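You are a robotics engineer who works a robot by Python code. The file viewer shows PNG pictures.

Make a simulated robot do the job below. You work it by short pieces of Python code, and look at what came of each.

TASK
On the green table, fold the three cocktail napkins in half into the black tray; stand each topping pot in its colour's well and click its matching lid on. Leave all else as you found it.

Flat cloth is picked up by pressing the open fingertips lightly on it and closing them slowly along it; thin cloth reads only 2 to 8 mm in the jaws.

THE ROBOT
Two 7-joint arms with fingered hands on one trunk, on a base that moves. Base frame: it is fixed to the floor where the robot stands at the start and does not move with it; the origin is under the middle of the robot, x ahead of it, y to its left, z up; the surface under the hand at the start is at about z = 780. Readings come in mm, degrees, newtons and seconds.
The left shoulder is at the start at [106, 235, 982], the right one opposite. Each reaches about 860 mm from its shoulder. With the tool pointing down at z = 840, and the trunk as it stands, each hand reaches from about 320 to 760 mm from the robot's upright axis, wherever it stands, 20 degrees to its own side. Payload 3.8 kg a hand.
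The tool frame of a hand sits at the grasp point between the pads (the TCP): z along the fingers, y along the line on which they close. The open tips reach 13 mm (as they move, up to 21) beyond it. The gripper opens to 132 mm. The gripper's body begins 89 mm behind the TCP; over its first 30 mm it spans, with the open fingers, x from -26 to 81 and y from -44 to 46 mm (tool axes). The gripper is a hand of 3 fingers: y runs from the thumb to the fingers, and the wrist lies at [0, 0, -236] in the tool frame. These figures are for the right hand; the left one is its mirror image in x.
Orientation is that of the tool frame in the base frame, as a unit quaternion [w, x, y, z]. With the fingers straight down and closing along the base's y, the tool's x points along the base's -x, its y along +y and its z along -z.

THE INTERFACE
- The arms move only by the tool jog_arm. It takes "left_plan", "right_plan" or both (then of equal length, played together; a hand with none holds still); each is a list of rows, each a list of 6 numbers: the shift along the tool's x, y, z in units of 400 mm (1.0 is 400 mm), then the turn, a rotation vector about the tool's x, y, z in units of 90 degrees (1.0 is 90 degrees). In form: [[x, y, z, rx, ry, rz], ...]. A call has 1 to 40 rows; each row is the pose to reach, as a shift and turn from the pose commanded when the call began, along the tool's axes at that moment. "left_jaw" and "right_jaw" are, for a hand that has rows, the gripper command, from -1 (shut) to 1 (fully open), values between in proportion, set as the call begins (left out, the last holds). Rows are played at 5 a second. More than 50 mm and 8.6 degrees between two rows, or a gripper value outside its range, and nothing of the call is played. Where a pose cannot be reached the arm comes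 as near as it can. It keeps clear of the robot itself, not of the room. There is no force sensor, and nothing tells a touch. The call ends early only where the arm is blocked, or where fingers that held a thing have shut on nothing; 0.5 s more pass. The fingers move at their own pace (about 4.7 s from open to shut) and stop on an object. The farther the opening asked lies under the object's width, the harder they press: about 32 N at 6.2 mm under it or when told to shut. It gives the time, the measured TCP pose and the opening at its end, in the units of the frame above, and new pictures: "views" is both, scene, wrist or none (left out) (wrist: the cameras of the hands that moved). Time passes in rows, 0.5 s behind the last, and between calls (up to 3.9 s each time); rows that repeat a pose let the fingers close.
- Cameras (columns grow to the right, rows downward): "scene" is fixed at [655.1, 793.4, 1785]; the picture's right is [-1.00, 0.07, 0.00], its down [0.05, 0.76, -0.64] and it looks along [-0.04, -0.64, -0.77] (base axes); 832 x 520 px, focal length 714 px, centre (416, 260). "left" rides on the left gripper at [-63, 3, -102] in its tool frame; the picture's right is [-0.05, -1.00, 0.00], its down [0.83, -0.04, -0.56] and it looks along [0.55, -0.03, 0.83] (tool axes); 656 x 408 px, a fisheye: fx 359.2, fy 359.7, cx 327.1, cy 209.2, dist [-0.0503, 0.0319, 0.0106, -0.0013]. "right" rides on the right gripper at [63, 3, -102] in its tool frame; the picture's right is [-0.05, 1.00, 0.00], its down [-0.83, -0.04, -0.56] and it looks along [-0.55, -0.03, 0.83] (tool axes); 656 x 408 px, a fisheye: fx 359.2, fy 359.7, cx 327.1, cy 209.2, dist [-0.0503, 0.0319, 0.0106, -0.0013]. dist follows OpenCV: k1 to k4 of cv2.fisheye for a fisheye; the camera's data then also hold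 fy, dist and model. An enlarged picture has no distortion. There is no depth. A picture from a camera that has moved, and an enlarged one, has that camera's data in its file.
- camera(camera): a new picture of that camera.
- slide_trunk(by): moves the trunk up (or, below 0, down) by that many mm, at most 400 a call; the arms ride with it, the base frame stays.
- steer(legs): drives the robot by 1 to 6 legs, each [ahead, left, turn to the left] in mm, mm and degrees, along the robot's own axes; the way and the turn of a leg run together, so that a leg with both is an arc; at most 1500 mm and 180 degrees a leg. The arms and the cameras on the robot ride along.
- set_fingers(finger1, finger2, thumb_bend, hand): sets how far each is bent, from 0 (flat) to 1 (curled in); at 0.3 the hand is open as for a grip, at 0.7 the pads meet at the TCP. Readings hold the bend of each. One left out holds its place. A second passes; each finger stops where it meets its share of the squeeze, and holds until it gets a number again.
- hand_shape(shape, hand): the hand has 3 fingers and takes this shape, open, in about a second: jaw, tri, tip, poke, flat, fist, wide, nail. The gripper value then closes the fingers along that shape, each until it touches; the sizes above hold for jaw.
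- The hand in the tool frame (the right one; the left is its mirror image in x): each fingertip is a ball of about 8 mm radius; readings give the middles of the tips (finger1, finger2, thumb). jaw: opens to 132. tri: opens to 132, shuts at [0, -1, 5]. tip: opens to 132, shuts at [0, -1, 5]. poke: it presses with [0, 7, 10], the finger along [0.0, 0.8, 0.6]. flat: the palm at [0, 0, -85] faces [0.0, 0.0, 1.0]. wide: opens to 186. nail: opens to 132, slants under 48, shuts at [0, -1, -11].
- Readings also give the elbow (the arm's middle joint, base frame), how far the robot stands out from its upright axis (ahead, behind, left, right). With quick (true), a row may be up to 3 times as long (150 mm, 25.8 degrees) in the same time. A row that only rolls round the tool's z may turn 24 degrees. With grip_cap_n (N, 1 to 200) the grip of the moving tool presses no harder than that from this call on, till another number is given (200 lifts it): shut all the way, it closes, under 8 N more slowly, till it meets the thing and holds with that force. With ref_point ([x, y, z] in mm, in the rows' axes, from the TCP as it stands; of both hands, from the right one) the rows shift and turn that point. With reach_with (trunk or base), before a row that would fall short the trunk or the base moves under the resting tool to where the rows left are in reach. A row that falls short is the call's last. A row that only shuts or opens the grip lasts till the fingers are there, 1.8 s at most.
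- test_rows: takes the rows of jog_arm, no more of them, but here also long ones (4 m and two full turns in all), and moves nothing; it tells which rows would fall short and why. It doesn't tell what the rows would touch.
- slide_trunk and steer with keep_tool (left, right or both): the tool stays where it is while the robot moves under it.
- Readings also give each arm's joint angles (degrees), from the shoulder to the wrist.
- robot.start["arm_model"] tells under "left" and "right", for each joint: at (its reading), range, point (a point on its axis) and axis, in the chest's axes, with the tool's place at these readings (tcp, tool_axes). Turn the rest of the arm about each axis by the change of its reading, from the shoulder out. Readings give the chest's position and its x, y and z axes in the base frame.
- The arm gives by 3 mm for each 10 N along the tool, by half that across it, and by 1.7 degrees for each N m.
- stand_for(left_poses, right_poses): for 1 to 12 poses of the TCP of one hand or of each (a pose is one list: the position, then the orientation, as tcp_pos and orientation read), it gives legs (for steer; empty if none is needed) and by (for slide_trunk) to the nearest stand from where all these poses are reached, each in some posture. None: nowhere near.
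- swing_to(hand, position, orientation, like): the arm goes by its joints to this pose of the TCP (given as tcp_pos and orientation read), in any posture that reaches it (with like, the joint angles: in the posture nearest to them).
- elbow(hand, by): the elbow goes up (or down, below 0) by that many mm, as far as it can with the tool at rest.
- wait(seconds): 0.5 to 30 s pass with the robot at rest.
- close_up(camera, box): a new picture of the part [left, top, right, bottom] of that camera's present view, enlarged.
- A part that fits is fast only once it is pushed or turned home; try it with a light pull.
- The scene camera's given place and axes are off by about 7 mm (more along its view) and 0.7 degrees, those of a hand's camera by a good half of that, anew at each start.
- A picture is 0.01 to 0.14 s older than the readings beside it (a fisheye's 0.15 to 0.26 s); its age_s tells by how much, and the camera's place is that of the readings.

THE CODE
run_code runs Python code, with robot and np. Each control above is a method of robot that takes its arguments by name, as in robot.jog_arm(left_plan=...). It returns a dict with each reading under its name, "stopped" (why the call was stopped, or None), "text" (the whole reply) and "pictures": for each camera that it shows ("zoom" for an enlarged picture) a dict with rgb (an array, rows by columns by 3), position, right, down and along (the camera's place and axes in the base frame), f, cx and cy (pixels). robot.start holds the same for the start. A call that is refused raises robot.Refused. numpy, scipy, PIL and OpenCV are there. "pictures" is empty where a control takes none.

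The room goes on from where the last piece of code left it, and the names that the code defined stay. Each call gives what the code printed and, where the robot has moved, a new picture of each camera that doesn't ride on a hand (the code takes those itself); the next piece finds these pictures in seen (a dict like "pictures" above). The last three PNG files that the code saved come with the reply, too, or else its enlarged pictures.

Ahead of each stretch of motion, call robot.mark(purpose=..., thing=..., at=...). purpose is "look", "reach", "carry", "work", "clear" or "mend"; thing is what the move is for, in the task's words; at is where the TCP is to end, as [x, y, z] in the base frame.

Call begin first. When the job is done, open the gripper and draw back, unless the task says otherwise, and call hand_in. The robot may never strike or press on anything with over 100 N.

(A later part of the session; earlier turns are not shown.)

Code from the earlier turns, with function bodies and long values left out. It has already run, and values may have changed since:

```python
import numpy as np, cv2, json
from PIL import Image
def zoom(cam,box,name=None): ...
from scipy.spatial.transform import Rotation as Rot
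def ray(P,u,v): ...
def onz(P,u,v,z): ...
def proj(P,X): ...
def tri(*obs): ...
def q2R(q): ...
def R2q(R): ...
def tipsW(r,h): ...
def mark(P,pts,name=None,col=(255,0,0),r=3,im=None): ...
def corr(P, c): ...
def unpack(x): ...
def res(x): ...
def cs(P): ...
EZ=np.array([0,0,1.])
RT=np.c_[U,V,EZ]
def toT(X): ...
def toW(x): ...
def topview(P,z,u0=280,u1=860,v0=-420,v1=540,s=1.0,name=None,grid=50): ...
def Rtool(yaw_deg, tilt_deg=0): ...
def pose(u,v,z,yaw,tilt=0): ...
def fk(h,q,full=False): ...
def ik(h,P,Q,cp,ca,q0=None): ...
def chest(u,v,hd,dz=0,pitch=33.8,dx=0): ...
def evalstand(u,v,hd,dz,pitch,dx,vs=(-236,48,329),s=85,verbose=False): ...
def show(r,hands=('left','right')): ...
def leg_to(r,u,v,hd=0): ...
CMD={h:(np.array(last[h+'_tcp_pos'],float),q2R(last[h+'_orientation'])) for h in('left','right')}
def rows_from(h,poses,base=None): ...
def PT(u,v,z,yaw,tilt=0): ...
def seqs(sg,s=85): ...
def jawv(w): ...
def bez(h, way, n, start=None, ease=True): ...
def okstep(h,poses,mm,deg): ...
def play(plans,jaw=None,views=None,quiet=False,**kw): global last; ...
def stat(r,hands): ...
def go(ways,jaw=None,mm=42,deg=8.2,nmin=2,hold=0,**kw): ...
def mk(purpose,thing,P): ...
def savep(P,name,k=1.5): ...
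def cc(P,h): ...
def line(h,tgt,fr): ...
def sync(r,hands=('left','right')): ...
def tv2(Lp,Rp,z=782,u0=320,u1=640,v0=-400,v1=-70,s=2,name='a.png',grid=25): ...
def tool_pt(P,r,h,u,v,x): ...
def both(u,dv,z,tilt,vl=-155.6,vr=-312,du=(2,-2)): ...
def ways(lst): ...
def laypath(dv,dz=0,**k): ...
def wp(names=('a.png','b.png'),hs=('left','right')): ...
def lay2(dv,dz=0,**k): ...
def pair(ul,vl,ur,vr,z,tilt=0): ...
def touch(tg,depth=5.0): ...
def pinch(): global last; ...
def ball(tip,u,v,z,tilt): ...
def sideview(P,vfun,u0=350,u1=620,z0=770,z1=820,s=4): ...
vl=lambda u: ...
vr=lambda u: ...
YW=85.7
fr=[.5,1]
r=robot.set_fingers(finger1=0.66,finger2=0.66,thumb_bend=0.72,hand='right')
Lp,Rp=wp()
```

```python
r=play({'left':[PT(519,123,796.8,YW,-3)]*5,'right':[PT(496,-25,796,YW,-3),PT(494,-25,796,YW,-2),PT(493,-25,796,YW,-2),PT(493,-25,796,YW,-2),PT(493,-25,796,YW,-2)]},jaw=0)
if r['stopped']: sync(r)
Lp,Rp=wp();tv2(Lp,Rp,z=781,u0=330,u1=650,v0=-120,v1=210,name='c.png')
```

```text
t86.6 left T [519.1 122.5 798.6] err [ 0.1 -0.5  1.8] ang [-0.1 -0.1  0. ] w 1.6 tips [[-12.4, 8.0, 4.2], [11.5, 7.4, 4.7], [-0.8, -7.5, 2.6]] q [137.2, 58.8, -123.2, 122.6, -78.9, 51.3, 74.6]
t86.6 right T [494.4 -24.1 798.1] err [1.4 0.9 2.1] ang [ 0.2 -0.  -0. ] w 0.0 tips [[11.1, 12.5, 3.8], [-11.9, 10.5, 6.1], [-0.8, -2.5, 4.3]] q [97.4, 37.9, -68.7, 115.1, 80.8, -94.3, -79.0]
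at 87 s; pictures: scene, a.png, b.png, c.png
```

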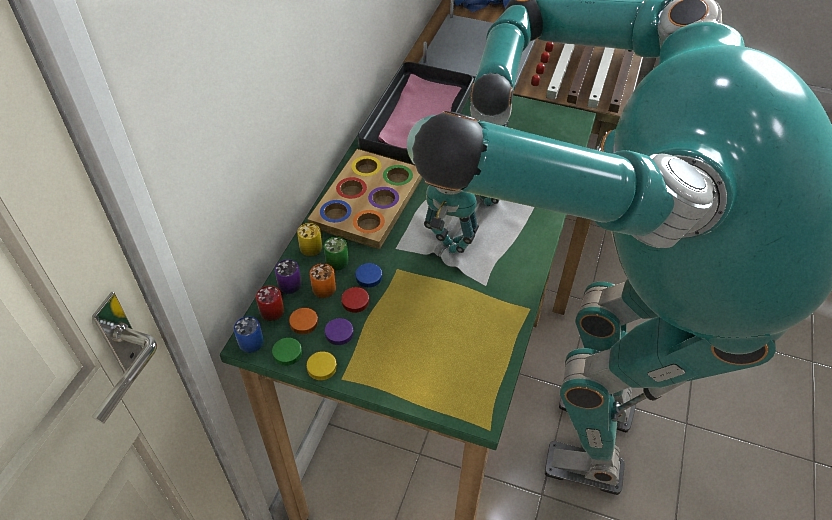

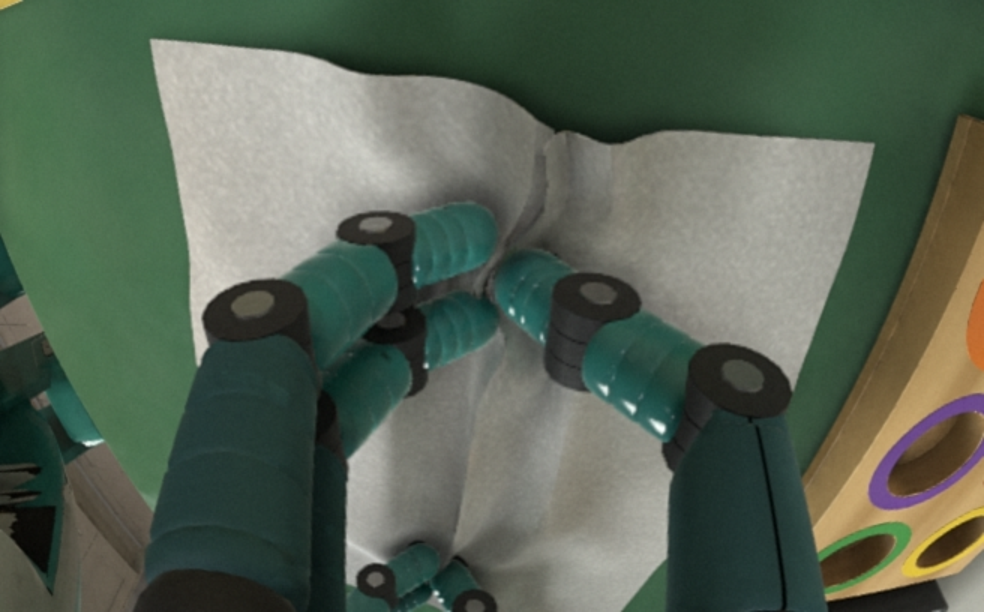

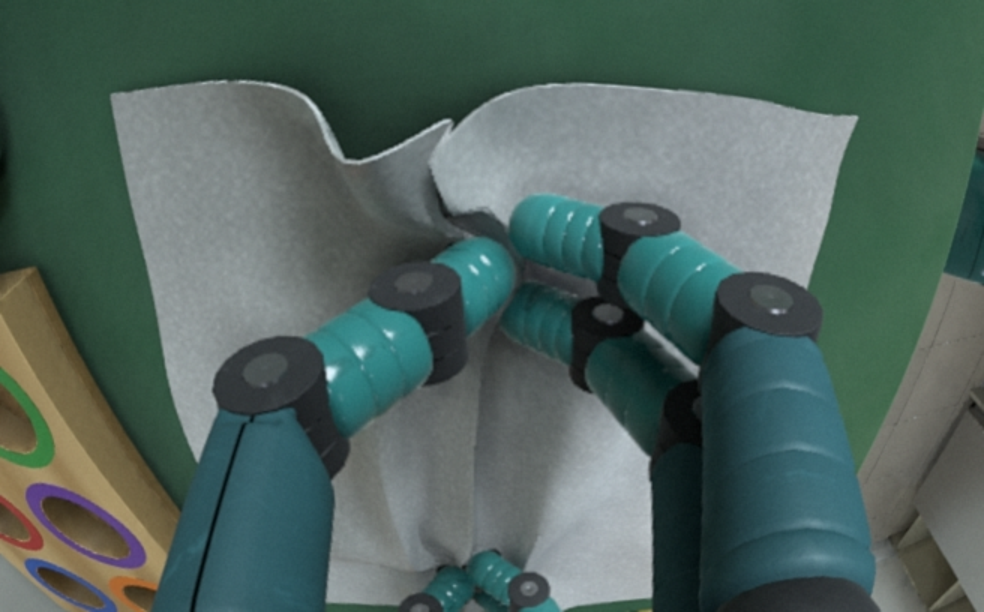

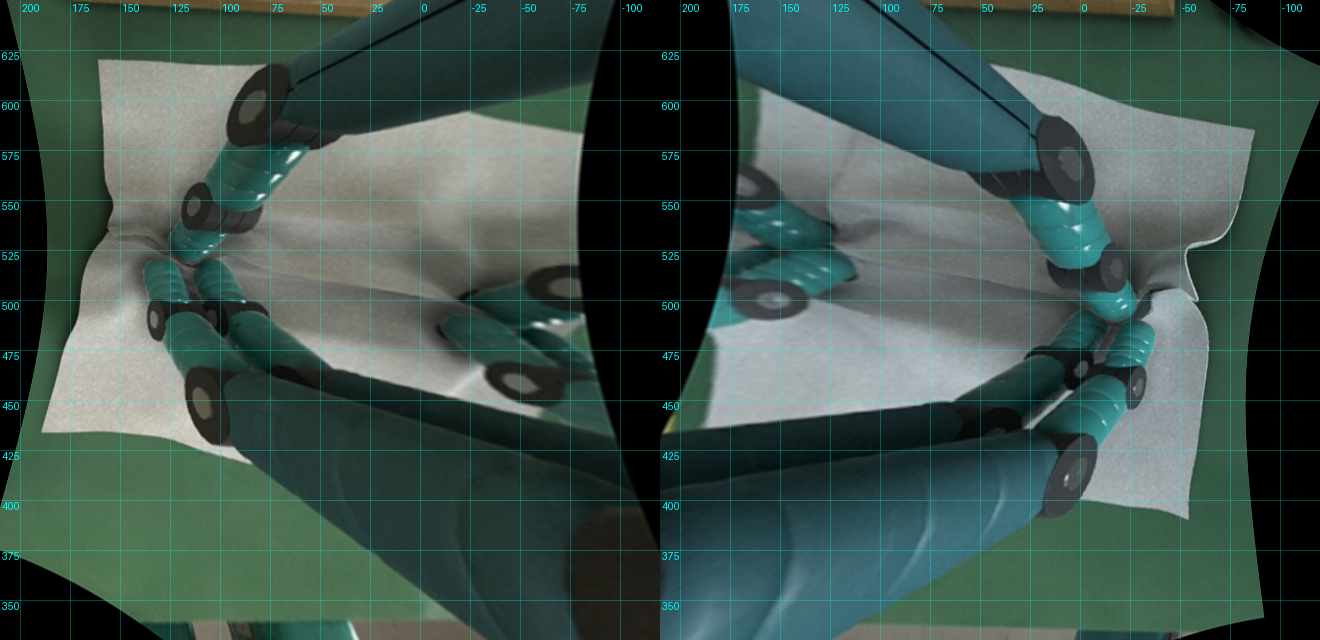

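```python
mk('carry','white cocktail napkin',toW([494,-25,830]))
fr=[.08,.22,.45,.72,.92,1]
r=play({'left':line('left',PT(517,123,830,YW,0),fr),'right':line('right',PT(495,-25,830,YW,0),fr)})
Lp,Rp=wp();zoom('scene',[380,160,560,300],'c.png');
```

```text
t88.6 left T [517.4 121.7 829.7] err [ 0.4 -1.3 -0.3] ang [-0.1 -0.2  0.1] w 1.0 tips [[-12.2, 5.7, 4.4], [11.8, 3.6, 4.4], [0.5, -5.3, 2.0]] q [141.7, 61.5, -122.2, 126.5, -79.7, 53.3, 77.6]
t88.6 right T [495.6 -23.4 829.3] err [ 0.6  1.6 -0.7] ang [0.1 0.2 0.1] w 0.0 tips [[12.2, 10.8, 3.7], [-11.2, 9.5, 6.4], [-0.8, -2.5, 4.3]] q [100.4, 38.5, -66.4, 116.9, 83.2, -96.6, -77.0]
at 89 s; pictures: scene, a.png, b.png, c.png
```

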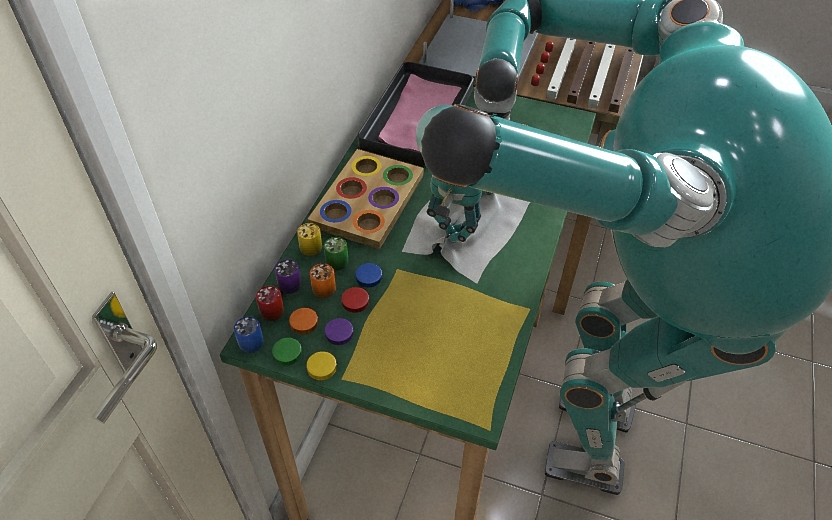

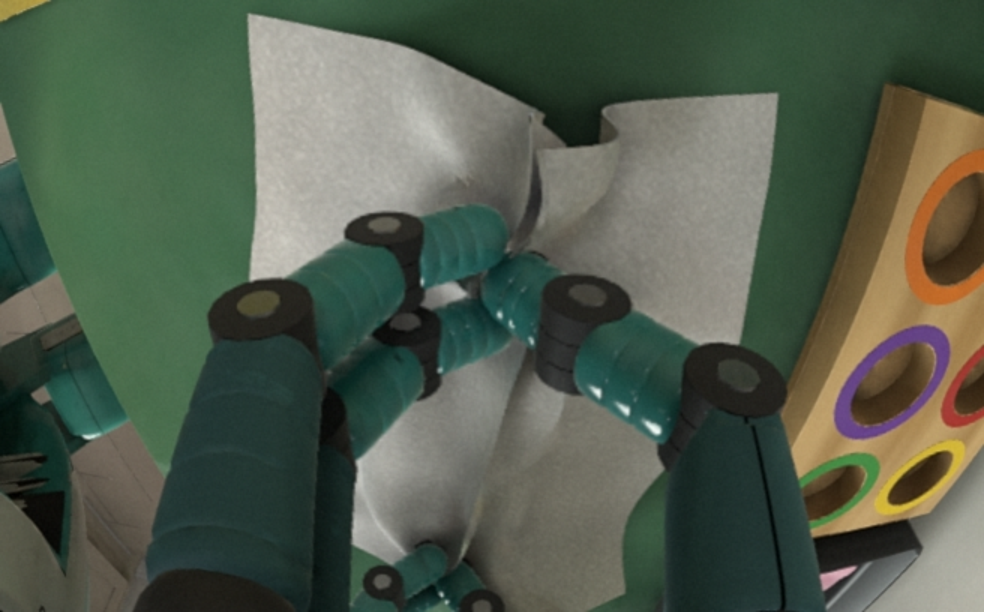

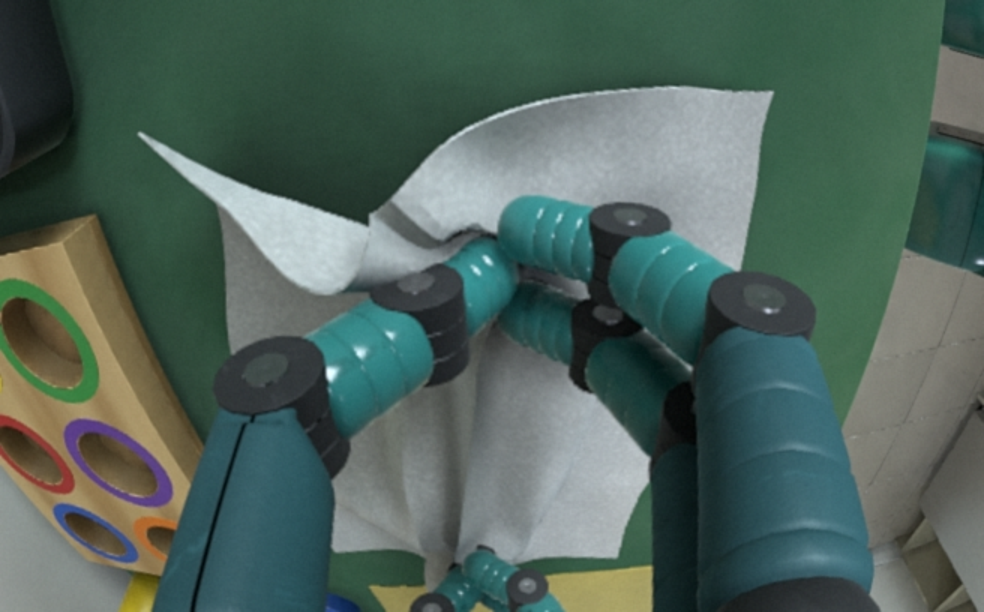

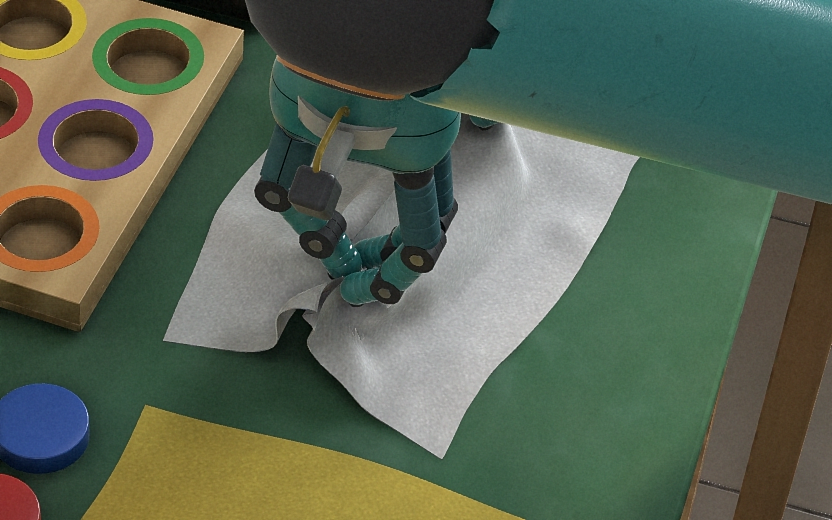

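```python
def pr(u,v,z,tilt,yaw=90,s=72.5,du=1.5):
    a=np.radians(yaw-90);d=np.array([-np.sin(a),np.cos(a)])*s
    return {'left':PT(u+d[0]+du,v+d[1],z,yaw,tilt),'right':PT(u-d[0]-du,v-d[1],z,yaw,tilt)}
mk('carry','white cocktail napkin',pr(625,-229,945,5)['right'][0])
r=go(ways([pr(506,49,870,0,83,du=0),pr(510,35,925,0,86),pr(545,-70,955,2,90),pr(600,-200,958,4),pr(632,-229,952,5)]),mm=30,hold=2)
Lp,Rp=wp();Zs=zoom('scene',[340,20,540,190],'c.png');
```

```text
t93.2 left T [ 632.8 -156.4  951.6] err [-0.7  0.1 -0.4] ang [ 0.  0. -0.] w 1.0 tips [[-12.2, 5.7, 4.4], [11.9, 1.9, 3.5], [0.0, -5.1, 1.2]] q [145.9, 15.9, -106.0, 61.6, -53.7, 75.3, 66.8]
t93.2 right T [ 631.7 -301.1  951.8] err [ 1.2  0.4 -0.2] ang [-0.2 -0.1  0.1] w 0.0 tips [[12.2, 10.8, 3.7], [-11.2, 9.5, 6.4], [-0.8, -2.5, 4.3]] q [101.6, 80.8, -57.4, 104.7, 96.1, -96.6, -131.0]
at 95 s; pictures: scene, a.png, b.png, c.png
```

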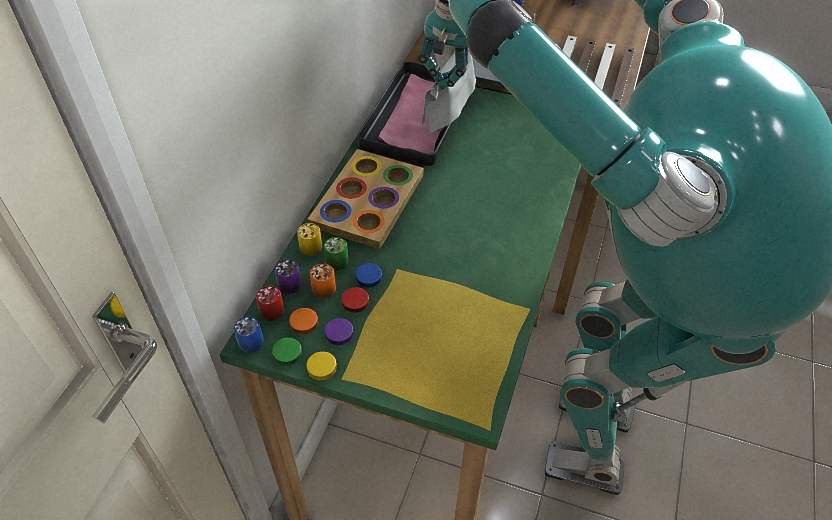

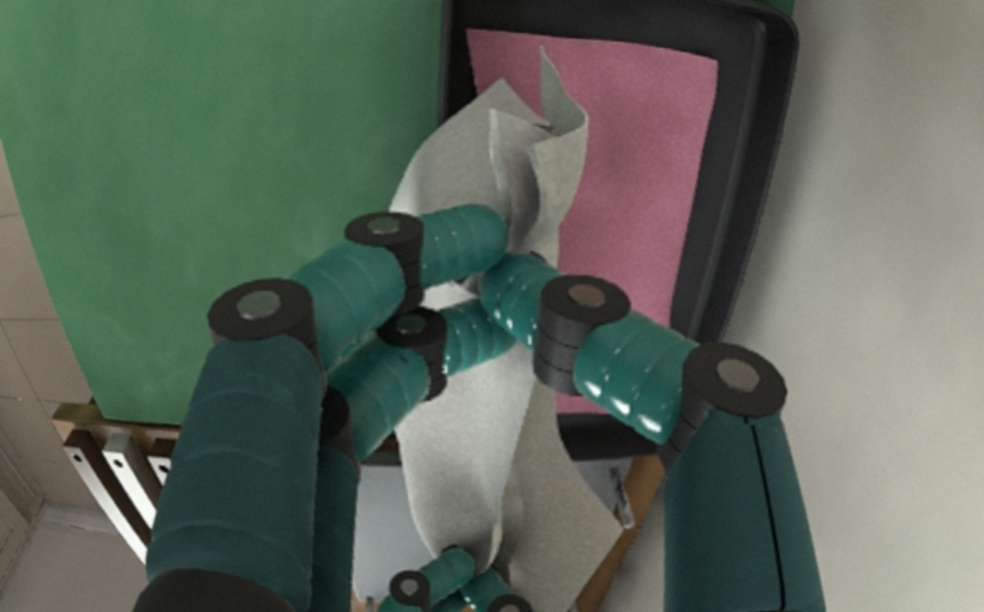

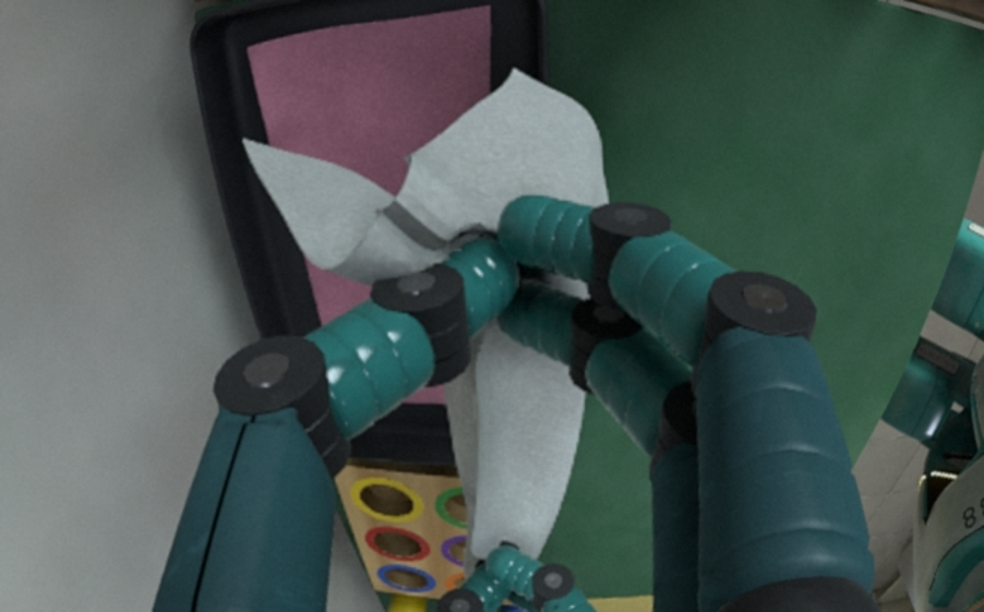

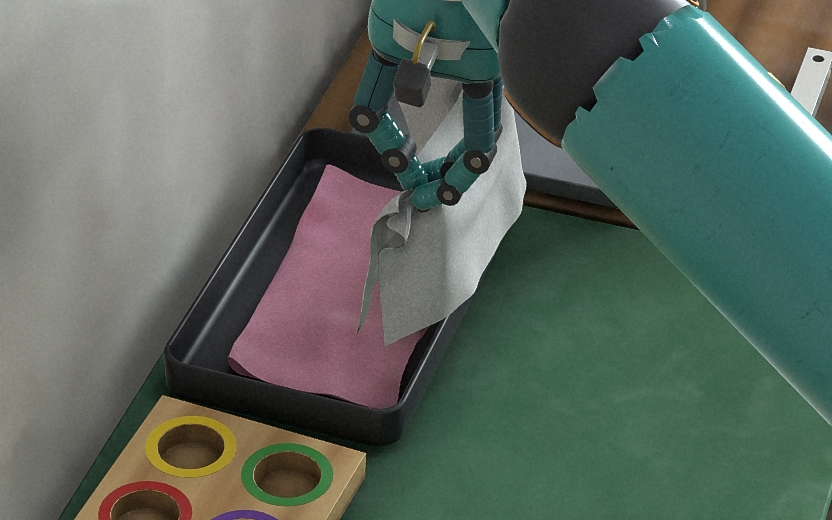

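```python
zoom('left',[240,10,440,250],'a.png');zoom('right',[150,30,420,260],'b.png');zoom('scene',[395,40,495,145],'c.png');
```

```text
at 99 s; pictures: a.png, b.png, c.png
```

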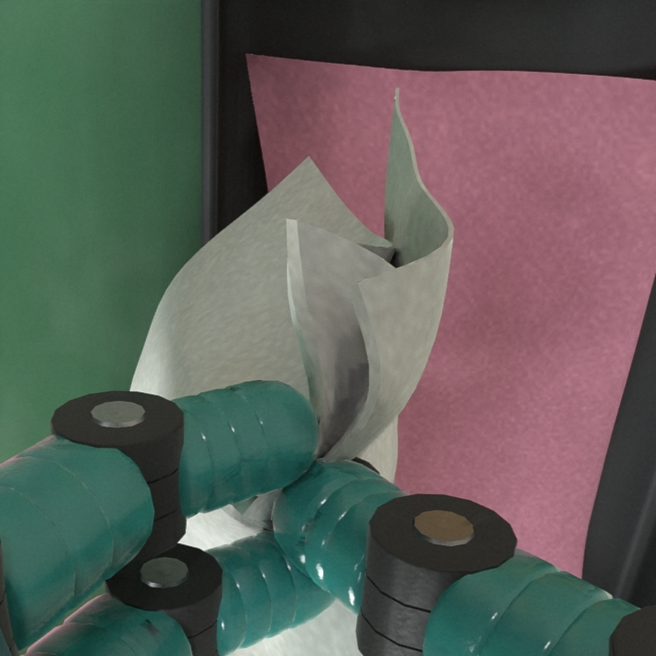

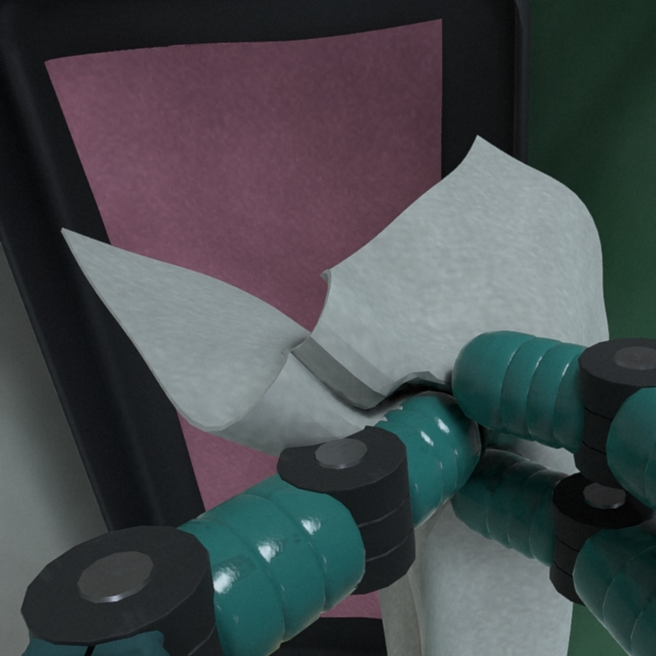

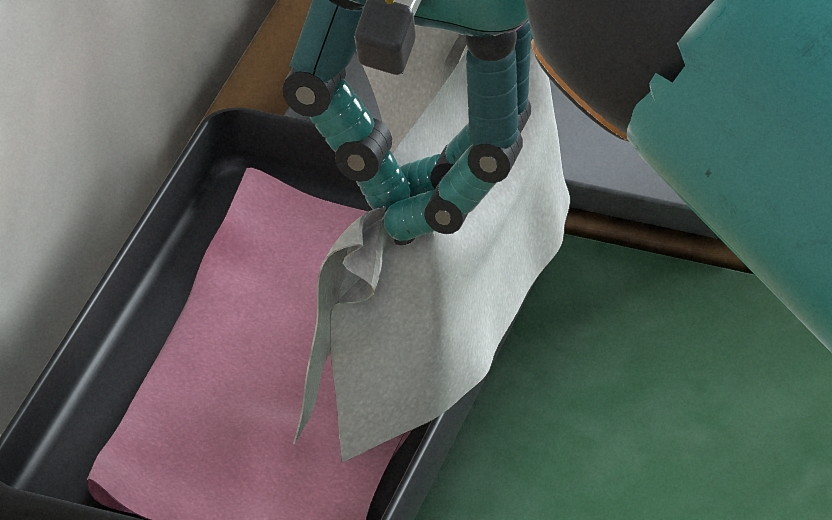

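```python
ZLz=zoom('left',[240,10,440,250]);ZSz=zoom('scene',[395,40,495,145]);ZRz=zoom('right',[150,30,420,260])
for a,b in [((343,460),(310,157)),((296,443),(398,88))]:
    X,e=tri((cs(ZSz),*a),(cc(ZLz,'l'),*b));print(toT(X),e)
mk('work','white cocktail napkin',CMD['right'][0])
r=robot.set_fingers(thumb_bend=0.62,hand='left');stat(r,['left']);print(r['left_bend'])
if r['left_grip_width']<8:
    r=robot.set_fingers(thumb_bend=0.62,hand='right');stat(r,['right']);print(r['right_bend'])
last=r
Lp,Rp=wp();Zs=zoom('scene',[395,40,495,145],'c.png');
```

```text
[ 645.2 -126.   833.1] [2.8, 2.8]
[ 660.6 -108.9  851.4] [2.9, 2.9]
t99.9 left T [ 633.  -156.2  951.5] err [-0.5  0.3 -0.5] ang [ 0.  -0.1 -0. ] w 3.6 tips [[-12.0, -15.3, -6.9], [12.0, -16.2, -7.4], [-0.5, -22.6, 4.1]] q [145.9, 15.9, -106.0, 61.6, -53.7, 75.3, 66.9]
[0.82, 0.82, 0.62]
t100.9 right T [ 631.8 -301.3  951.8] err [ 1.3  0.2 -0.2] ang [-0.2 -0.1  0.1] w 6.7 tips [[12.2, -8.4, -6.0], [-11.1, -14.9, -7.2], [-0.6, -23.8, 5.2]] q [101.6, 80.8, -57.4, 104.8, 96.0, -96.6, -131.0]
[0.8, 0.82, 0.62]
at 102 s; pictures: scene, a.png, b.png, c.png
```

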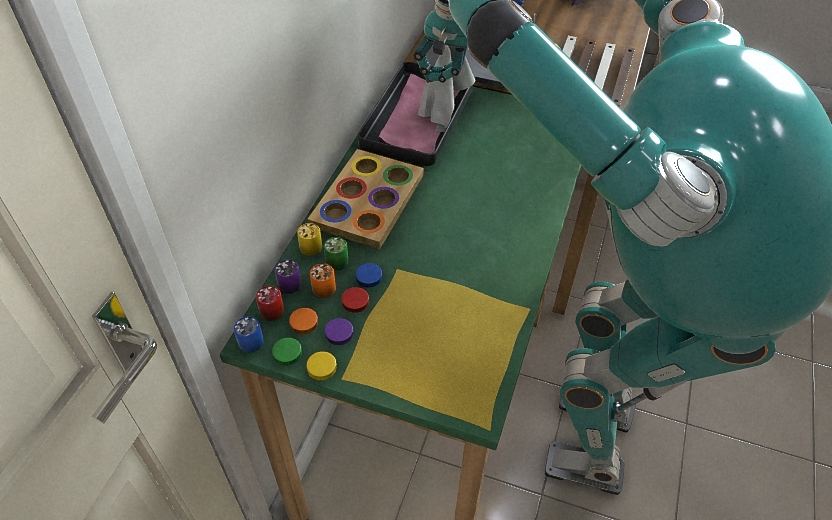

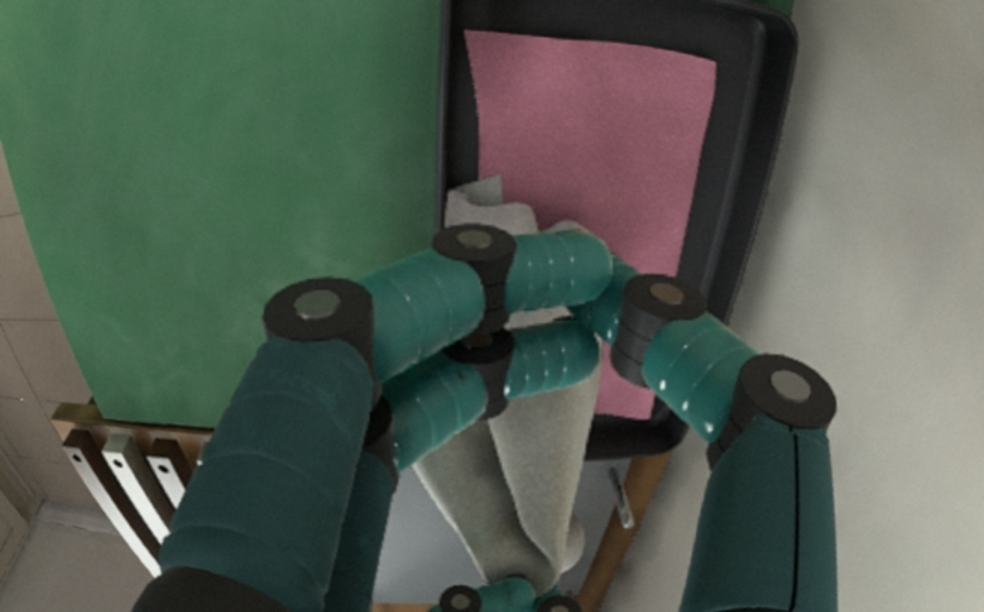

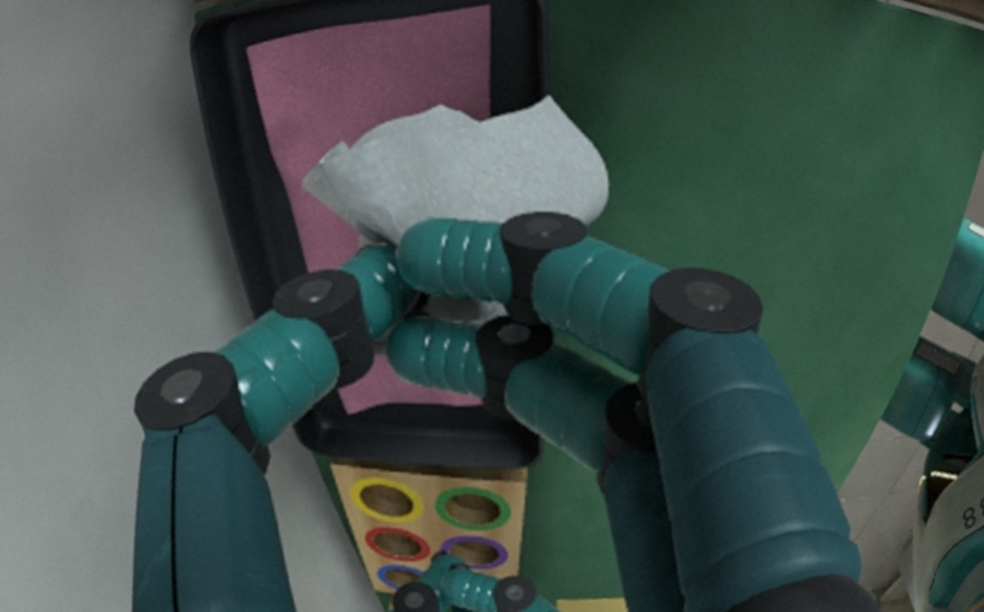

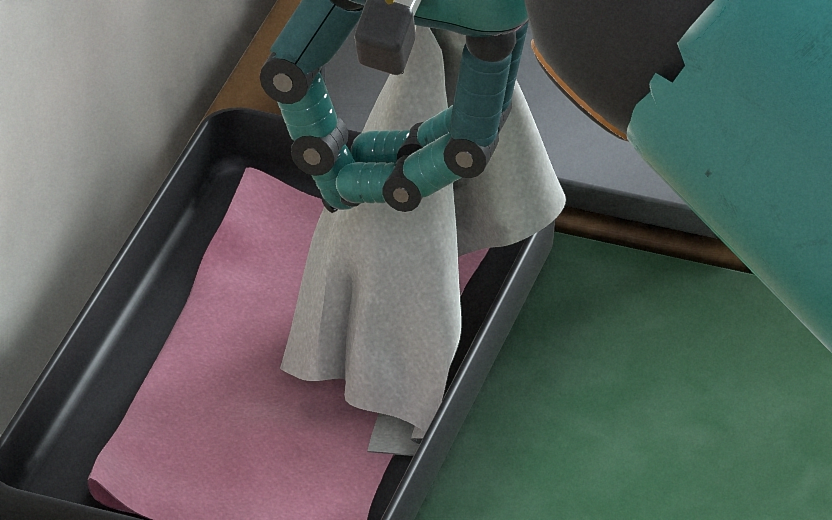

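```python
ZLz=zoom('left',[230,90,450,408],'a.png');ZRz=zoom('right',[180,40,430,408],'b.png');ZSz=zoom('scene',[400,20,500,140],'c.png');
```

```text
at 102 s; pictures: a.png, b.png, c.png
```

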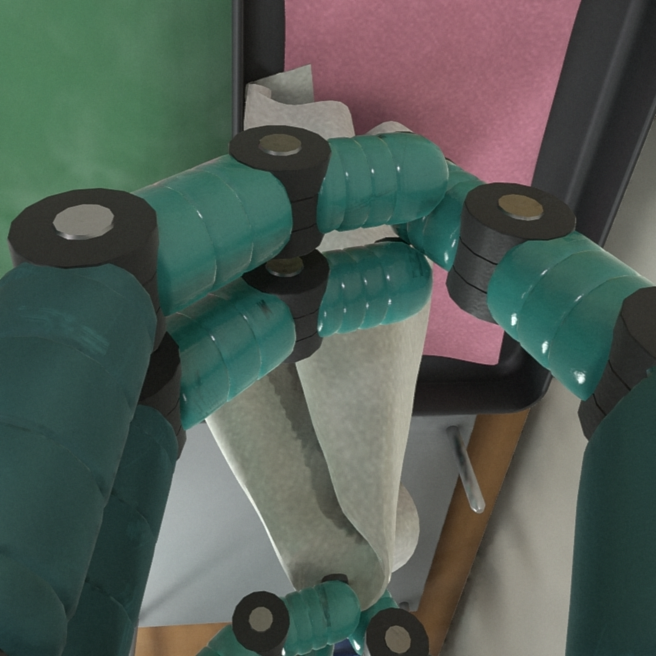

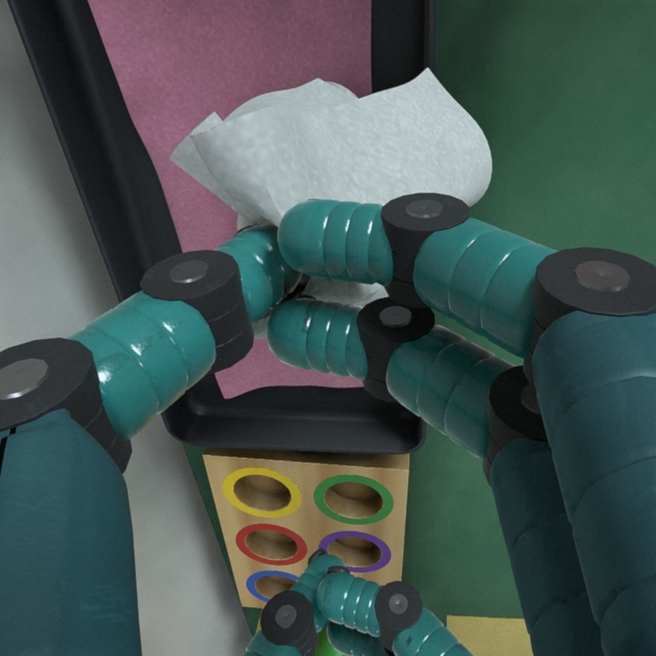

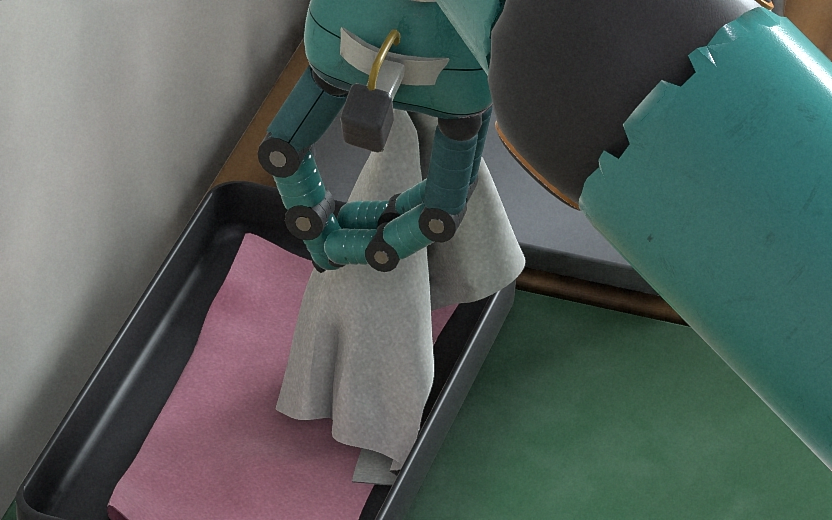

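```python
def Rgen(yaw=90,tilt=0,side=0):
    # side>0: fingers point toward -v (to the right)
    return RT@Rot.from_euler('x',-side,degrees=True).as_matrix()@RT.T@Rtool(yaw,tilt)
def PG(u,v,z,yaw=90,tilt=0,side=0): return (toW([u,v,z]),Rgen(yaw,tilt,side))
print(RT.T@Rgen(90,0,60))
wr=[PG(640,-295,1010,90,22),PG(600,-250,1065,90,38),PG(520,-150,1065,90,40)]
wl=[PG(620,-110,960,90,5,15),PG(570,-30,930,90,5,40),PG(520,10,875,90,0,60)]
t=robot.test_rows(left_plan=rows_from('left',wl),right_plan=rows_from('right',wr));print(t['text'])
```

```text
[[-0.  -1.   0. ]
 [-0.5  0.  -0.9]
 [ 0.9 -0.  -0.5]]
every row is in reach
left fingertips at the last pose, as now bent (base frame): [[502.0, -186.0, 868.0], [499.0, -198.0, 888.0], [503.0, -205.0, 872.0]]
right fingertips at the last pose, as now bent (base frame): [[421.0, -351.0, 1076.0], [434.0, -331.0, 1079.0], [443.0, -348.0, 1076.0]]
at 102 s; pictures: scene
```

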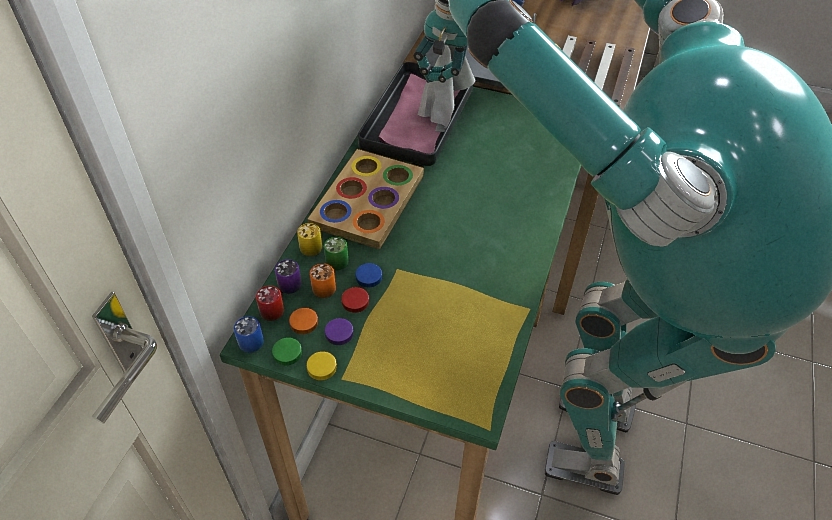

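```python
mk('mend','white cocktail napkin',wl[-1][0])
r=go({'left':wl,'right':wr},jaw={'left':44},mm=22,deg=6,hold=2)
print(toT(r['left_elbow']),toT(r['right_elbow']))
```

```text
t106.4 left T [520.6   9.7 874.9] err [ 0.6 -0.3 -0.1] ang [-0.1 -0.2  0.4] w 43.8 tips [[-11.8, 30.2, 5.0], [12.7, 29.5, 5.6], [-0.2, -31.2, 4.1]] q [95.8, 78.9, -85.2, 126.6, -46.6, 19.8, 29.2]
t106.4 right T [ 521.2 -149.7 1064.5] err [ 1.2  0.3 -0.5] ang [-0.2  0.2 -0. ] w 6.6 tips [[12.6, -8.8, -7.0], [-12.1, -15.5, -6.9], [-0.6, -23.8, 5.2]] q [125.0, 68.4, -51.9, 143.7, 88.5, -105.9, -78.6]
[ 402.5  470.2 1095. ] [ 442.8 -435.8 1202.9]
at 106 s; pictures: scene
```

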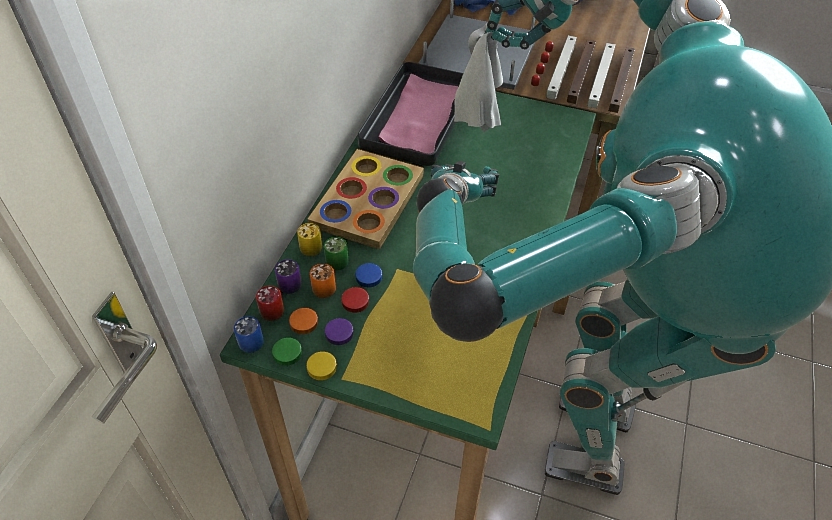

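```python
Lp,Rp=wp();Zs=zoom('scene',[420,20,580,220],'c.png');
```

```text
at 108 s; pictures: a.png, b.png, c.png
```

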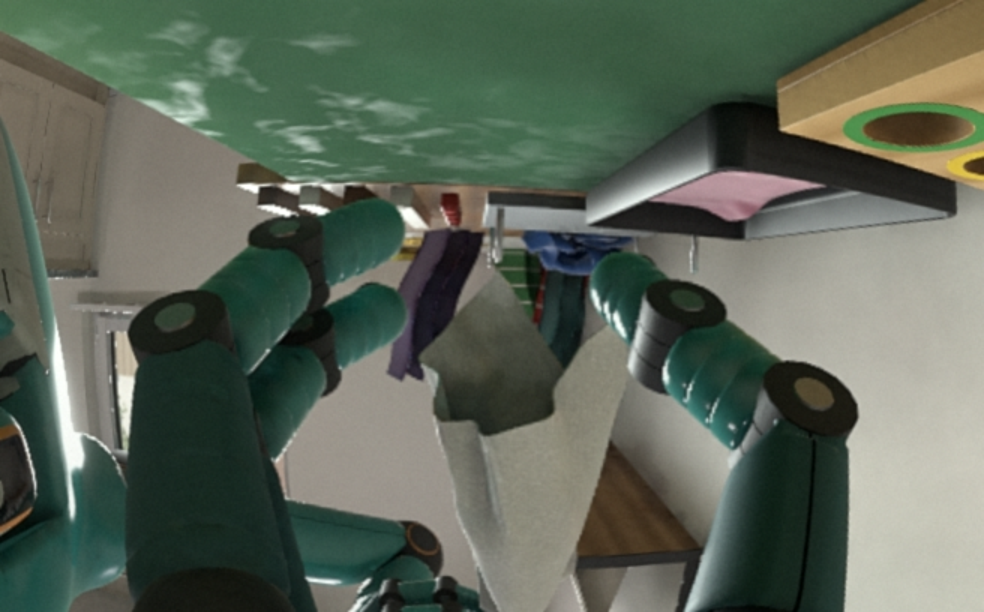

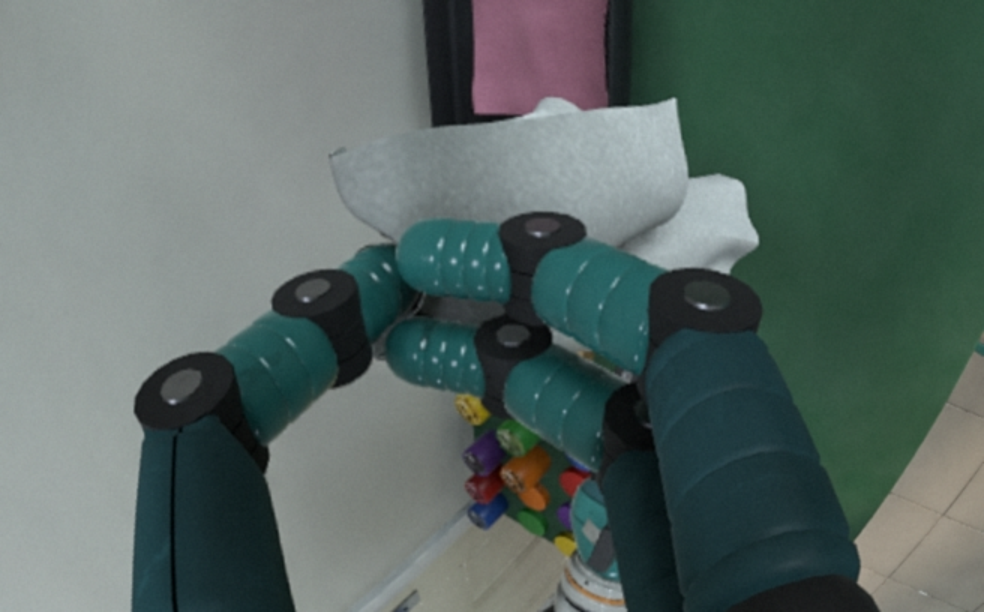

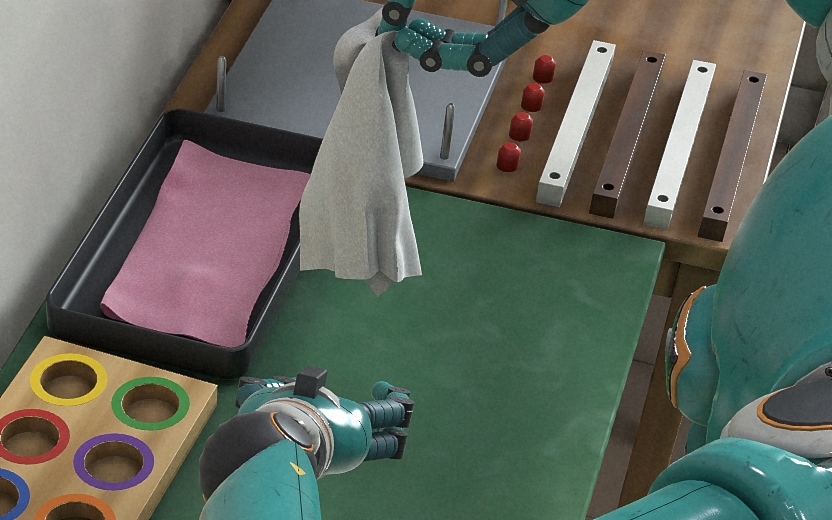

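```python
ZLz=zoom('left',[265,160,445,340]);Image.fromarray(np.ascontiguousarray(ZLz['rgb'])).save('a.png')
ZSz=zoom('scene',[440,60,520,140],'b.png')
ZL2=zoom('left',[240,160,470,408],'c.png')
print(ZLz['f'],ZLz['cx'],ZLz['cy'])
```

```text
1201.6 221.6 173.5
at 108 s; pictures: a.png, b.png, c.png
```

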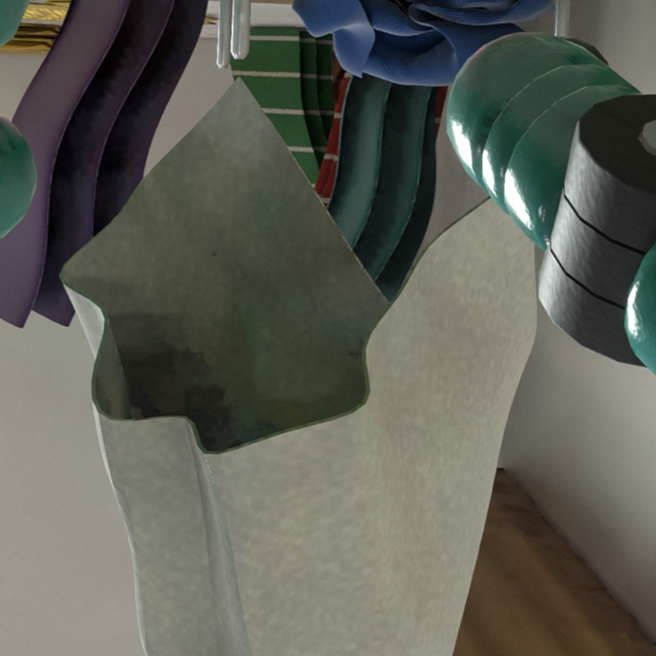

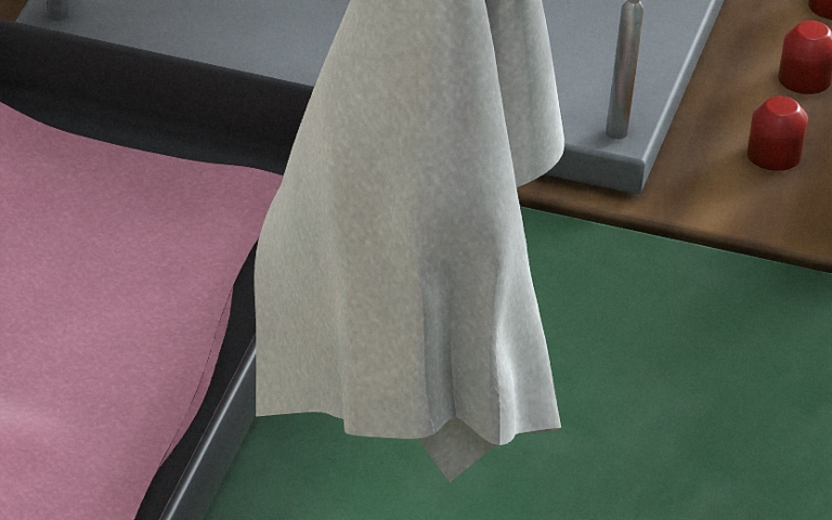

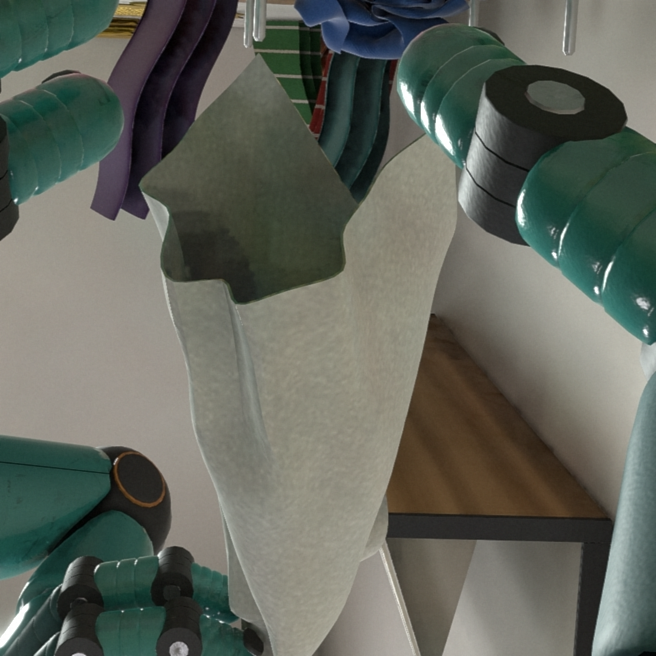

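```python
prs=[((257,416),(533,166)),((318,412),(430,243)),((343,421),(372,330)),((346,433),(365,405)),((427,437),(215,452)),((455,418),(190,418)),((497,443),(105,415)),((513,438),(93,385)),((518,433),(107,318)),((560,428),(61,277)),((451,482),(240,79))]
E=[]
for a,b in prs:
    X,e=tri((cs(ZSz),*a),(cc(ZLz,'l'),*b));E.append(toT(X));print(toT(X),e)
E=np.array(E);print(np.r_[0,np.cumsum(np.linalg.norm(np.diff(E,axis=0),axis=1))])
Pp=toT(tipsW(r,'right').mean(0));print(Pp,np.linalg.norm(E-Pp,axis=1))
```

```text
[ 587.5 -111.6  882.3] [1.8, 1.8]
[ 565.5 -101.5  897.6] [1.4, 1.4]
[552.5 -82.9 911.7] [0.8, 0.8]
[548.2 -66.2 921.2] [1.7, 1.7]
[523.4 -63.3 929. ] [1.8, 1.8]
[518.9 -77.  927.1] [2.1, 2.1]
[504.5 -72.  925.7] [1.9, 1.9]
[501.6 -79.9 922.5] [2.1, 2.1]
[502.9 -94.2 913.1] [2.0, 2.0]
[ 492.8 -107.6  907.7] [1.9, 1.9]
[ 527.2 -121.4  866.6] [2.1, 2.1]
[  0.   28.7  55.4  75.  101.3 115.8 131.1 140.1 157.3 174.9 230.1]
[ 531.7 -149.7 1077. ] [206.1 188.7 179.4 177.5 171.5 167.1 172.2 172.2 175.4 178.7 212.3]
at 108 s; pictures: none, as the robot has not moved
```

```python
def Rdir(az,pitch,xup=True):
    # tool z: azimuth az (deg from +u, ccw), pitched down; tool y horizontal; tool x up if xup
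    a=np.radians(az);p=np.radians(pitch)
    z=np.array([np.cos(a)*np.cos(p),np.sin(a)*np.cos(p),-np.sin(p)]);x=np.array([np.cos(a)*np.sin(p),np.sin(a)*np.sin(p),np.cos(p)])*(1 if xup else -1)
    return RT@np.c_[x,np.cross(z,x),z]
Cb=E[-1]
for az,pt in [(-45,15),(-45,25),(-55,15),(-35,25)]:
    R=Rdir(az,pt);G=toW(Cb+[0,3,17])
    t=robot.test_rows(left_plan=rows_from('left',[(G-R[:,2]*60-EZ*20,R),(G,R)]));print(az,pt,t['text'][:300])
# second edge at Cb, for the sheet normal
X,e=tri((cs(ZSz),423,439),(cc(ZLz,'l'),335,218));print(toT(X),e)
X2,e=tri((cs(ZSz),495,447),(cc(ZLz,'l'),135,190));print(toT(X2),e)
n=np.cross(toT(X)-Cb,toT(X2)-Cb);print(np.round(n/np.linalg.norm(n),2).tolist())
```

```text
-45 15 left hand would fall short: row 1 (row 1: joint 3, 4 at its end (1 is at the shoulder); short by 37.0 mm and 19.0 degrees; another posture of the arm reaches the last pose; with reach_with the robot looks for a place from which the rows are in reach)
left fingertips at the last pose, as now bent (ba
-45 25 left hand would fall short: row 1, 2 (row 1: joint 4 at its end (1 is at the shoulder); short by 43.0 mm and 20.0 degrees; another posture of the arm reaches the last pose; with reach_with the robot looks for a place from which the rows are in reach)
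left fingertips at the last pose, as now bent (ba
-55 15 every row is in reach
left fingertips at the last pose, as now bent (base frame): [[411.0, -321.0, 870.0], [413.0, -327.0, 893.0], [472.0, -310.0, 882.0]]
-35 25 left hand would fall short: row 1, 2 (row 1: joint 3, 4 at its end (1 is at the shoulder); short by 58.0 mm and 31.0 degrees; another posture of the arm reaches the last pose; with reach_with the robot looks for a place from which the rows are in reach)
left fingertips at the last pose, as now bent 
[ 540.2 -105.5  893.1] [8.3, 8.3]
[ 509.7 -112.   890.8] [1.2, 1.2]
[0.15, -0.88, 0.45]
at 108 s; pictures: scene
```

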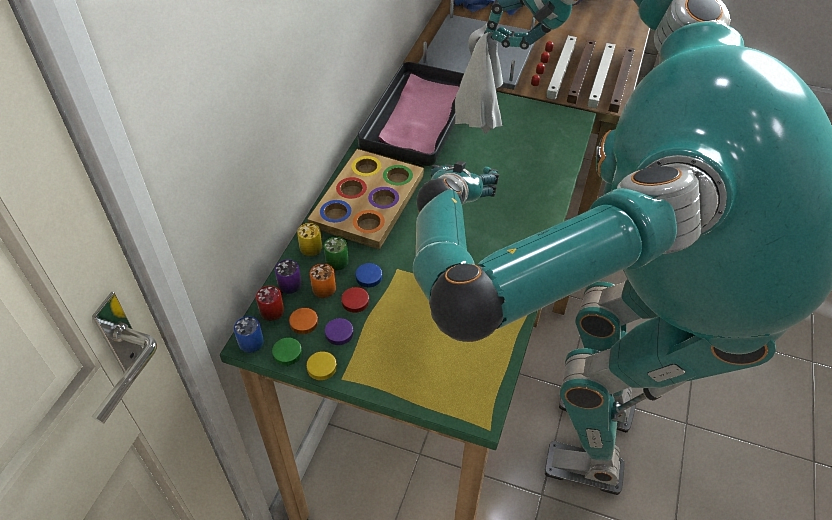

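```python
def edge_dir(Pa,a0,a1,Pb,b0,b1):
    n1=np.cross(ray(Pa,*a0)[1],ray(Pa,*a1)[1]);n2=np.cross(ray(Pb,*b0)[1],ray(Pb,*b1)[1])
    d=np.cross(n1,n2);d=toT(d/np.linalg.norm(d));return d*np.sign(d[2])
e1=edge_dir(cs(ZSz),(451,482),(495,447),cc(ZLz,'l'),(240,79),(135,190));e2=edge_dir(cs(ZSz),(451,482),(423,439),cc(ZLz,'l'),(240,79),(335,218))
n=np.cross(e1,e2);print(np.round([e1,e2,n/np.linalg.norm(n)],2).tolist(),np.degrees(np.arccos(e1@e2)))
def rotz_about(Pose,c,ang,shift):
    Rz=Rot.from_euler('z',ang,degrees=True).as_matrix()
    return (toW(c)+Rz@(Pose[0]-toW(c))+toW(shift),Rz@Pose[1])
for ang,sh in [(-20,[60,10,0]),(-25,[70,0,0]),(-30,[70,0,0]),(-20,[80,0,0])]:
    Pr=rotz_about(CMD['right'],Pp,ang,sh);Cn=rotz_about((toW(Cb),np.eye(3)),Pp,ang,sh)[0]
    for az in (-45,):
        R=Rdir(az,15);G=Cn+EZ*17
        t=robot.test_rows(left_plan=rows_from('left',[(G-R[:,2]*55-EZ*15,R),(G,R)]),right_plan=rows_from('right',[Pr,Pr]));print(ang,sh,toT(Cn),az,t['text'][:200].split('\n')[0])
```

```text
[[-0.63, -0.24, 0.74], [0.6, -0.03, 0.8], [-0.17, 0.97, 0.17]] 77.6430518911979
-20 [60, 10, 0] [ 597.1 -111.6  866.6] -45 every row is in reach
-25 [70, 0, 0] [ 609.5 -122.2  866.6] -45 every row is in reach
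-30 [70, 0, 0] [ 611.9 -123.   866.6] -45 every row is in reach
-20 [80, 0, 0] [ 617.1 -121.6  866.6] -45 every row is in reach
at 108 s; pictures: scene
```

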